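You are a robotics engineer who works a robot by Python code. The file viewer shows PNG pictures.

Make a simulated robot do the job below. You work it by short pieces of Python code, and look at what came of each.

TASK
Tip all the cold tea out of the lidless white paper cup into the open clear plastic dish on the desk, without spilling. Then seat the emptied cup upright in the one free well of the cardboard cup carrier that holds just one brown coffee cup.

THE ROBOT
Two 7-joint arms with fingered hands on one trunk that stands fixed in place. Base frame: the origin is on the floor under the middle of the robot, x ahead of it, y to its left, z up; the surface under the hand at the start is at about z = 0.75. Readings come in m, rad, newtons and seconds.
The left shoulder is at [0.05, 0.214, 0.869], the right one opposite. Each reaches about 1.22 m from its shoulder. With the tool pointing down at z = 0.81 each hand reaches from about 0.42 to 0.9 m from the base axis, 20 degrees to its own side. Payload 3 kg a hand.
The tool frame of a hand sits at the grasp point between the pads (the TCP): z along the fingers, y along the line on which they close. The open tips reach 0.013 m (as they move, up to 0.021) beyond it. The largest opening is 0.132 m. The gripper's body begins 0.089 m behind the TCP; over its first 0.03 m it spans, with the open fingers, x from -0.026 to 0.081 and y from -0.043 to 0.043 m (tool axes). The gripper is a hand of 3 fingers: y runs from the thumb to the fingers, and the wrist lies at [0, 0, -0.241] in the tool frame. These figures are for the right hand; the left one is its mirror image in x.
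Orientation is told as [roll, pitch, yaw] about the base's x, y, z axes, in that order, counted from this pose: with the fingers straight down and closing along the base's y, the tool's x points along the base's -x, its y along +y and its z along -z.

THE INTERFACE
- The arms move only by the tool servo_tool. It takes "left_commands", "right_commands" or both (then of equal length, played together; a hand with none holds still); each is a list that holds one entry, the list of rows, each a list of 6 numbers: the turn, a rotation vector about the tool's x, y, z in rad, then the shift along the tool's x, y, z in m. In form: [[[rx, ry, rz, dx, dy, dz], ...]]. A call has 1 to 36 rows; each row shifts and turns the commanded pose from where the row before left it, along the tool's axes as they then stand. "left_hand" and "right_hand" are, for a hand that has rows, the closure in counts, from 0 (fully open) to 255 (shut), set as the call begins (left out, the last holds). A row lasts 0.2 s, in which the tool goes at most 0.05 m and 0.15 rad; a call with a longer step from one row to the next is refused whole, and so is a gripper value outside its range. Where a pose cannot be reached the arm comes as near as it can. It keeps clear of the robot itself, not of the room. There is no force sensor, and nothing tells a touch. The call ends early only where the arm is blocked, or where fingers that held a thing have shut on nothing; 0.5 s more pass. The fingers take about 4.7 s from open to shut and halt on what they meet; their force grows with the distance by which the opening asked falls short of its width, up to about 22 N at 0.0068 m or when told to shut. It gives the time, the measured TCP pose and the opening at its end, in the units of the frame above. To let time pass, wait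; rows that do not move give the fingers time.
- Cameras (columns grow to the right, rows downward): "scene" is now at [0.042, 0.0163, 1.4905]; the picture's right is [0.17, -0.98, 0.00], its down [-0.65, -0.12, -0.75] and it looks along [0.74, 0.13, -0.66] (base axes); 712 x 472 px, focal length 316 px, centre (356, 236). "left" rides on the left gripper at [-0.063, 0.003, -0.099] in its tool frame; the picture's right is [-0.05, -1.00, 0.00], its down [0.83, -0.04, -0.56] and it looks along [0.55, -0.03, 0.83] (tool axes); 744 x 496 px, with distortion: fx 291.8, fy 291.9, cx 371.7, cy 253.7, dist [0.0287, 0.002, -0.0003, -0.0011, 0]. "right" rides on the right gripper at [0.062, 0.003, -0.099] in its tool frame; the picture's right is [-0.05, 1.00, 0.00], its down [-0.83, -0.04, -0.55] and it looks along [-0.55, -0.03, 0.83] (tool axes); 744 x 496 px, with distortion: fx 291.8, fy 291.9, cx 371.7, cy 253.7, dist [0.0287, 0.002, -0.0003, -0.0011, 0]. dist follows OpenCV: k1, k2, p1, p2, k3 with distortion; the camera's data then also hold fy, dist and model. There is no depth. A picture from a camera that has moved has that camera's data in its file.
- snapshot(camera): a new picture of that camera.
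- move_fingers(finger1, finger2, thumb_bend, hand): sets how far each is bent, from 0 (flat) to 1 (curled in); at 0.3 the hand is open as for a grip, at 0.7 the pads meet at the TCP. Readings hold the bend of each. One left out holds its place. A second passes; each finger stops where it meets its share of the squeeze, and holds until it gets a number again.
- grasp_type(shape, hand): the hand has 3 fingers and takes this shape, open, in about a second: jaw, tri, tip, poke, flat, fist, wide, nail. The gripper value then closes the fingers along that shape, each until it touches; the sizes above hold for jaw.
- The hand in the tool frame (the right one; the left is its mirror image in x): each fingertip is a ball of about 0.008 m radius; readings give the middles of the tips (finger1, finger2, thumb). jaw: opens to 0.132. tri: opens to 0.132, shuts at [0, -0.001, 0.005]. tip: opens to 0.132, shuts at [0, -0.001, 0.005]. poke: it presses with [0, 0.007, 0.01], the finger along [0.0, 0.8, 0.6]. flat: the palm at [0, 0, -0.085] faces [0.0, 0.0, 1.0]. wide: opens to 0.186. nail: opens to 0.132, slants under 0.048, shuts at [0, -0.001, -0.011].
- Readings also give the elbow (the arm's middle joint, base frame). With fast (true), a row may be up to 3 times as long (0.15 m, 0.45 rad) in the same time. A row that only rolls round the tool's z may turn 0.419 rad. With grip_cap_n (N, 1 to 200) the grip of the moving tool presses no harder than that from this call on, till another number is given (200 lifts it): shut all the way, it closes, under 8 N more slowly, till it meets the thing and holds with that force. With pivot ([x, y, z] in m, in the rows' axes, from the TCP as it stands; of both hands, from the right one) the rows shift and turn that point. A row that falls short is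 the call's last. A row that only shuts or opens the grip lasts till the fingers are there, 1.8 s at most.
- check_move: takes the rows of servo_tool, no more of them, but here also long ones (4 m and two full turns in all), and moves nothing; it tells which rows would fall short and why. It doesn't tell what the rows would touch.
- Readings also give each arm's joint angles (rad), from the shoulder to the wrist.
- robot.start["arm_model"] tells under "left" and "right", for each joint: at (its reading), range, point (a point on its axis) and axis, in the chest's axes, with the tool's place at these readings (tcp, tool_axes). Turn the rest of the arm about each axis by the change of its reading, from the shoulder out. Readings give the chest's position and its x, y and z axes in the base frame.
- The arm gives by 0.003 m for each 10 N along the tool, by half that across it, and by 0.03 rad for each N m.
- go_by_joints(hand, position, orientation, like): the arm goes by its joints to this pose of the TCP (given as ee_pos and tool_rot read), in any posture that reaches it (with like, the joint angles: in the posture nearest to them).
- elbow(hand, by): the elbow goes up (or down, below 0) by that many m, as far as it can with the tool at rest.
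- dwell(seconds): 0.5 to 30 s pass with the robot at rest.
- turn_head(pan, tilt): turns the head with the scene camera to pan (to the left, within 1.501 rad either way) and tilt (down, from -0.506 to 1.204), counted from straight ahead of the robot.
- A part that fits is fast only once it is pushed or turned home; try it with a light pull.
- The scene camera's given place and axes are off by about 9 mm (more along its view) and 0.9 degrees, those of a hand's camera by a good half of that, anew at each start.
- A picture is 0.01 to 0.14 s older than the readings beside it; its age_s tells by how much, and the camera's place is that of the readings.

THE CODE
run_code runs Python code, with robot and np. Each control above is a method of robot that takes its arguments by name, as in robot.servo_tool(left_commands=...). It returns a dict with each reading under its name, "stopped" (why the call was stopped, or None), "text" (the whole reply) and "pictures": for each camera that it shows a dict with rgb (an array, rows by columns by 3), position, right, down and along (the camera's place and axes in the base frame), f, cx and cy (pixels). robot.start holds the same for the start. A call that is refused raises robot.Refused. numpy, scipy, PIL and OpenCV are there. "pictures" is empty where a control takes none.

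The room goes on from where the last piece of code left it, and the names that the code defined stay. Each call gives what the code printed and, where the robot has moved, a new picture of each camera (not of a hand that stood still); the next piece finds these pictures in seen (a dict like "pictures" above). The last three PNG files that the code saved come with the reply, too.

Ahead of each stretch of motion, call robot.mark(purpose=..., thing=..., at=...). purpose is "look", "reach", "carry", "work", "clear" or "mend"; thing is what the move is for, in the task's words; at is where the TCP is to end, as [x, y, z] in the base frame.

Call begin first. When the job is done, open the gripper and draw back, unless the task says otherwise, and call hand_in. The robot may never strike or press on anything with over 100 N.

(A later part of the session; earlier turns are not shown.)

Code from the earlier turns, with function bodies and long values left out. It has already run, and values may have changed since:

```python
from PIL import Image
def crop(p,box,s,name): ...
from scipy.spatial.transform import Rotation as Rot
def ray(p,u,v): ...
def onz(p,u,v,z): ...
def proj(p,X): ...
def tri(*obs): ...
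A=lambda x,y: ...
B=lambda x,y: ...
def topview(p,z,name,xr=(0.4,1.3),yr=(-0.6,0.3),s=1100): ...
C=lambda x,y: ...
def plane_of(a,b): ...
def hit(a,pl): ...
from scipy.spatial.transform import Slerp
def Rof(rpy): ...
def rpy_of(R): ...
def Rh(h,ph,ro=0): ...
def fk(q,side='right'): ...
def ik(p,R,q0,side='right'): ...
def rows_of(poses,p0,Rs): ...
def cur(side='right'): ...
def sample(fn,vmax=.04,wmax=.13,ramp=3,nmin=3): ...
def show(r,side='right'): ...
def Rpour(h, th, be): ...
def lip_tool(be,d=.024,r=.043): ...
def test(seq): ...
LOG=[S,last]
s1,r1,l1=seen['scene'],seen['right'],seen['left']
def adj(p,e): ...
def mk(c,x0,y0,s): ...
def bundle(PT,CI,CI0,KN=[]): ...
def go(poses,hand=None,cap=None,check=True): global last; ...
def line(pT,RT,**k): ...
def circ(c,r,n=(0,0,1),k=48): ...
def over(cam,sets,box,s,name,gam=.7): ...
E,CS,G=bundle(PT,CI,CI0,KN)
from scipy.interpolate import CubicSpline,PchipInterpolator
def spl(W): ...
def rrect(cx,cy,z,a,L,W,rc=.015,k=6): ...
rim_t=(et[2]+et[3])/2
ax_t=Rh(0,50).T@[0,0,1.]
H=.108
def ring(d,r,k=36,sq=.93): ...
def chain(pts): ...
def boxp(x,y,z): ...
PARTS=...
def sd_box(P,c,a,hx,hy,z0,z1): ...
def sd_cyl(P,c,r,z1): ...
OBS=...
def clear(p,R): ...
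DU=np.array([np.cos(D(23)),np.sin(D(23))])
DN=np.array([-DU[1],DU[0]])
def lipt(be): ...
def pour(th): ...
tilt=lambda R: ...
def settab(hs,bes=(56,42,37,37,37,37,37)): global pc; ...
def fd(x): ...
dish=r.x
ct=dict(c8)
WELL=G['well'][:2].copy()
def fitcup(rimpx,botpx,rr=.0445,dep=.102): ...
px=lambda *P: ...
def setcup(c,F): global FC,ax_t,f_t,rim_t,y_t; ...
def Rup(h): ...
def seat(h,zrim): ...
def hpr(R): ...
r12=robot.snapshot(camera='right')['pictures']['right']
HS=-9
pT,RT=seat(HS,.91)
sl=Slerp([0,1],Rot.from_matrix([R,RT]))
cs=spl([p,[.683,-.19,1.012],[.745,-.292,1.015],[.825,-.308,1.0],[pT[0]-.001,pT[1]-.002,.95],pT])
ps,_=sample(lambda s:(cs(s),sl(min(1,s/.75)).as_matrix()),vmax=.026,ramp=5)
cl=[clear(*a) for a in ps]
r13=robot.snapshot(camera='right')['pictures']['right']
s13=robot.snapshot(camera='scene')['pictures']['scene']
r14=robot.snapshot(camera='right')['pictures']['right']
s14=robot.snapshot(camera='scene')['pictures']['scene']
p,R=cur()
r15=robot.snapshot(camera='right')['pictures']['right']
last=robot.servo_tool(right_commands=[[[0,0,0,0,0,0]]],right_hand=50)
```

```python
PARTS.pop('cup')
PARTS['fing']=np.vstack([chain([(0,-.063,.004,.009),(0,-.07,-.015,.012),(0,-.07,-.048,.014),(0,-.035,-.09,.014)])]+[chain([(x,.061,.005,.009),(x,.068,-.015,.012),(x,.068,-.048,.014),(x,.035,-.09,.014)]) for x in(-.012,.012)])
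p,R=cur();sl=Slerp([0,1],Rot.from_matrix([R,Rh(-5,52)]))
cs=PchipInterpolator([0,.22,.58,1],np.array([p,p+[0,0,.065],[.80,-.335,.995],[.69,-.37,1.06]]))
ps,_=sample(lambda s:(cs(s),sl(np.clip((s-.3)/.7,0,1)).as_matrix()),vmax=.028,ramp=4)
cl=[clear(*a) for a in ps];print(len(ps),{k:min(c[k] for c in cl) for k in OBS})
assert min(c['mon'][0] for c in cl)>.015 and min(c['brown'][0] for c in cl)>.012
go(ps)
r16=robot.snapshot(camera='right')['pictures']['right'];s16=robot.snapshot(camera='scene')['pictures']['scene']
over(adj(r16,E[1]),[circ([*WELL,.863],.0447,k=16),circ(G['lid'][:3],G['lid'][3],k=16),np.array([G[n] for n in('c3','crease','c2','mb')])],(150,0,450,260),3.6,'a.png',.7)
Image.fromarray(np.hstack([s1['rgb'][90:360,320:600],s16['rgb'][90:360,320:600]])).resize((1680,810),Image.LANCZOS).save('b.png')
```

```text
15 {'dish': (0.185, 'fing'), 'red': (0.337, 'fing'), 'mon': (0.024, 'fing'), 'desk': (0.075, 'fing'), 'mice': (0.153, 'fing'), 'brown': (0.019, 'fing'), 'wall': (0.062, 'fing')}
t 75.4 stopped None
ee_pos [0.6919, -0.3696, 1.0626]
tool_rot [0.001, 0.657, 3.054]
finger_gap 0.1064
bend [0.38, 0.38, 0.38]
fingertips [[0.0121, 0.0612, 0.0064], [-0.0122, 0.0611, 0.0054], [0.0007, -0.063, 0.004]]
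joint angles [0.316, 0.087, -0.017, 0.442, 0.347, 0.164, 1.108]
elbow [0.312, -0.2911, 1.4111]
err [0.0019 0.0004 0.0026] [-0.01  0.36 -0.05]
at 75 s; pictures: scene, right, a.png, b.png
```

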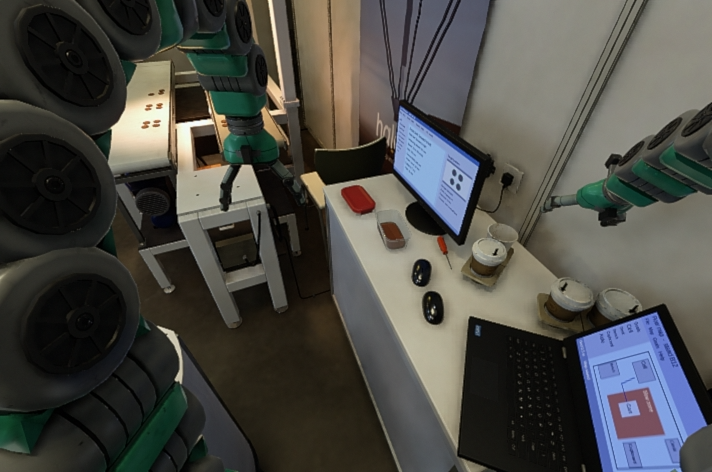

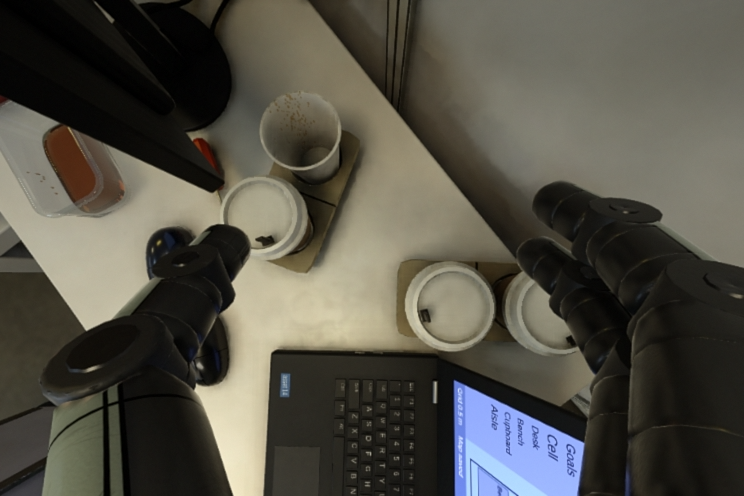

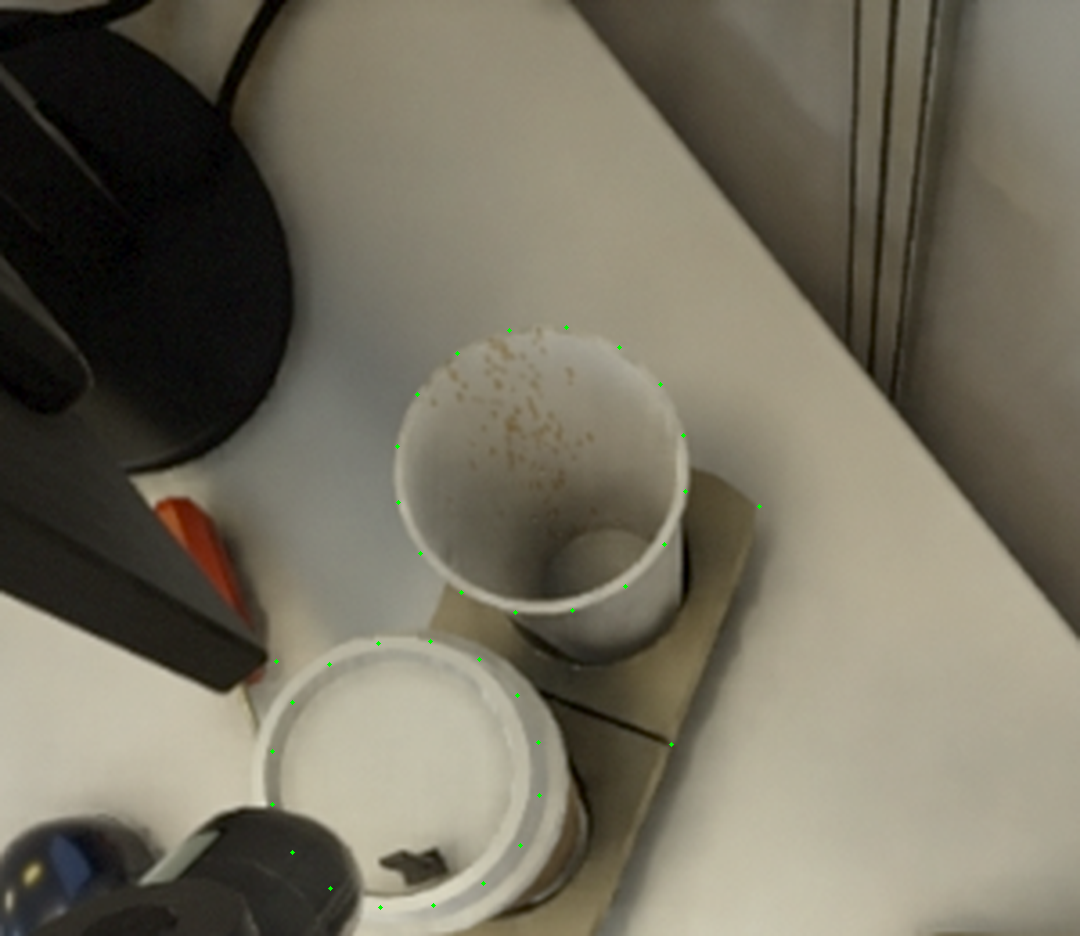

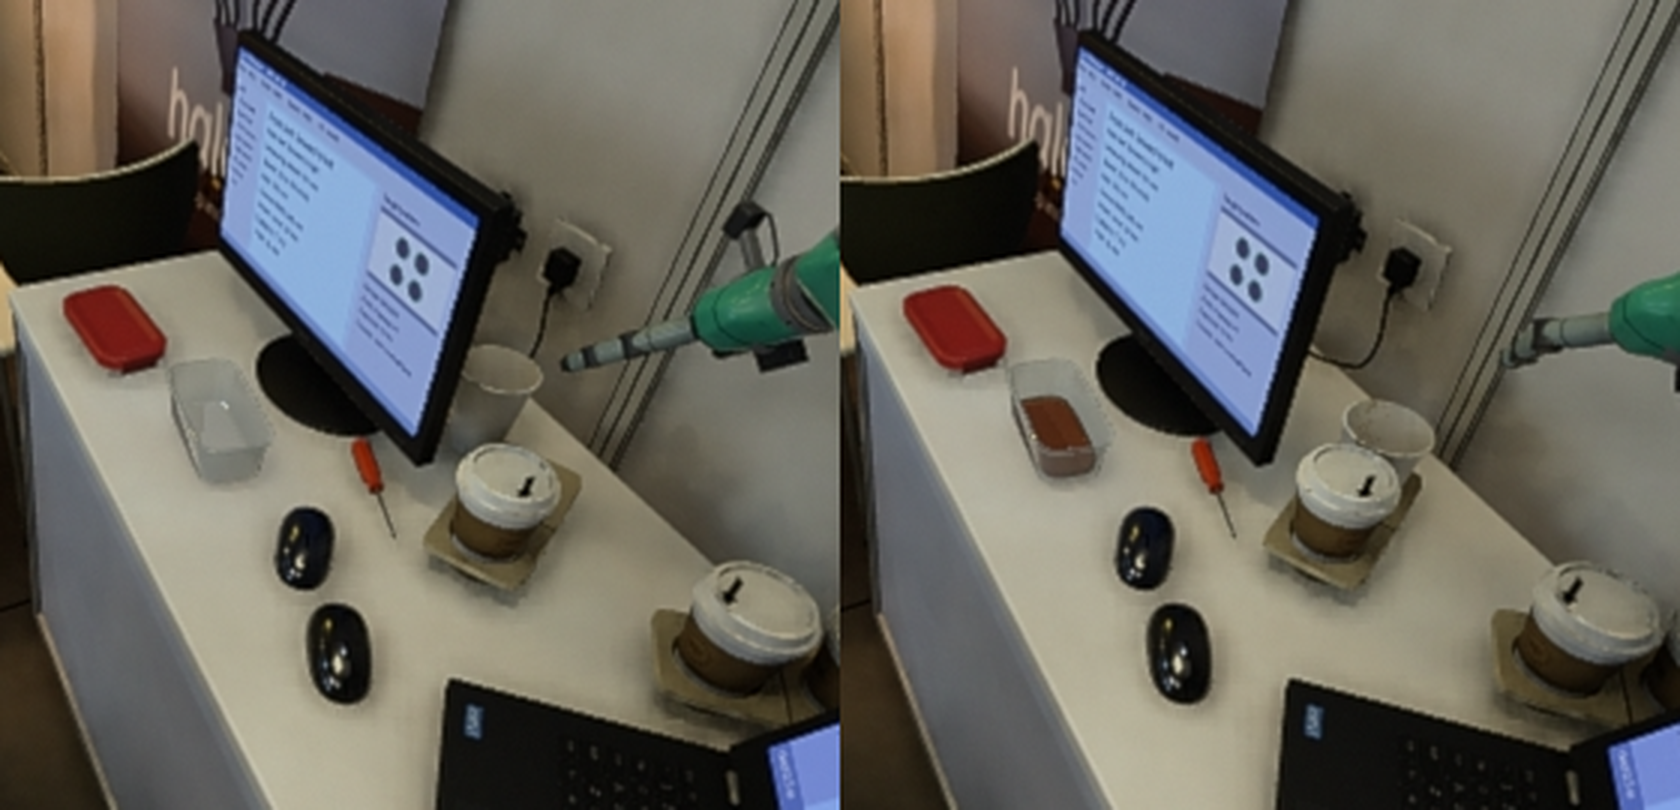

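```python
print(tri((adj(r16,E[1]),46,183),(adj(r12,E[1]),209,65)))
X=tri((adj(r16,E[1]),46,183),(adj(r12,E[1]),209,65))[0];print((X[:2]-dish[:2])@DU,(X[:2]-dish[:2])@DN)
over(r16,[],(0,80,170,250),5,'a.png',.9);over(r12,[],(130,0,340,150),5,'b.png',.9)
```

```text
(array([0.8602, 0.0642, 0.7877]), [0.0011, 0.0011])
-0.014428828884484879 0.03780717042415699
at 75 s; pictures: a.png, b.png
```

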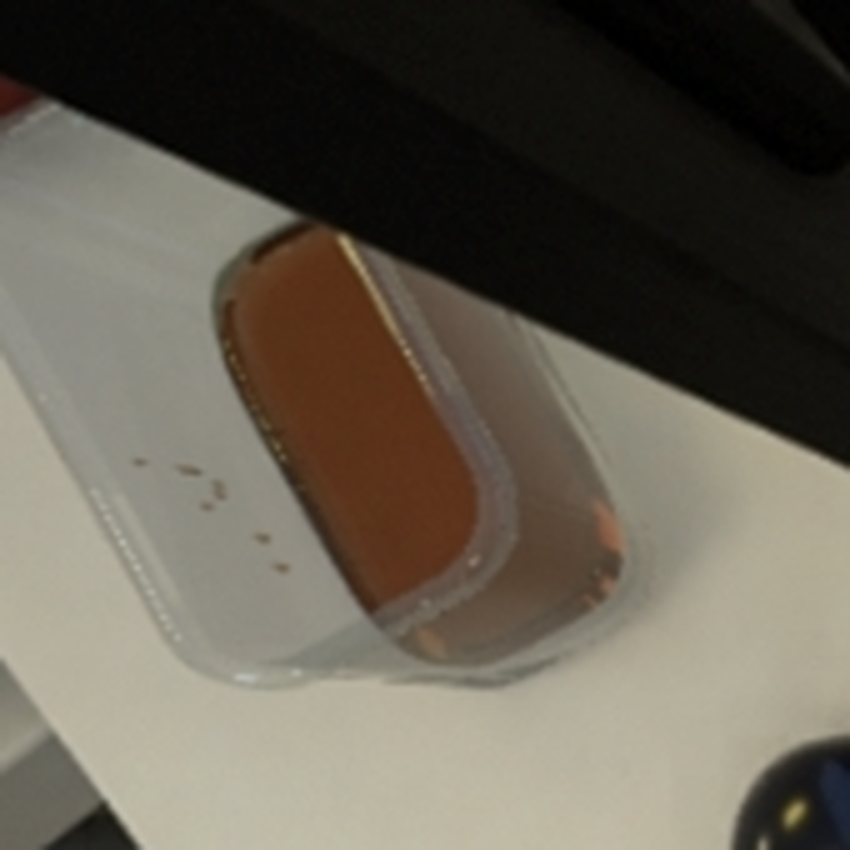

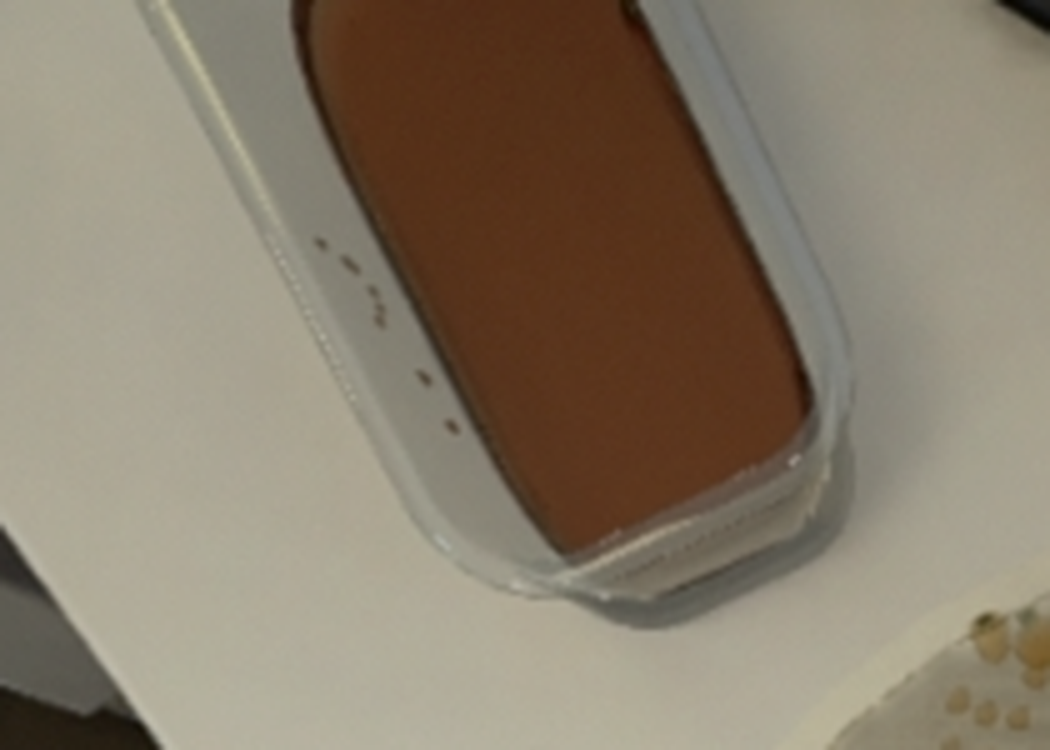

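Request:
hand_in()

```text
Handed in.
```

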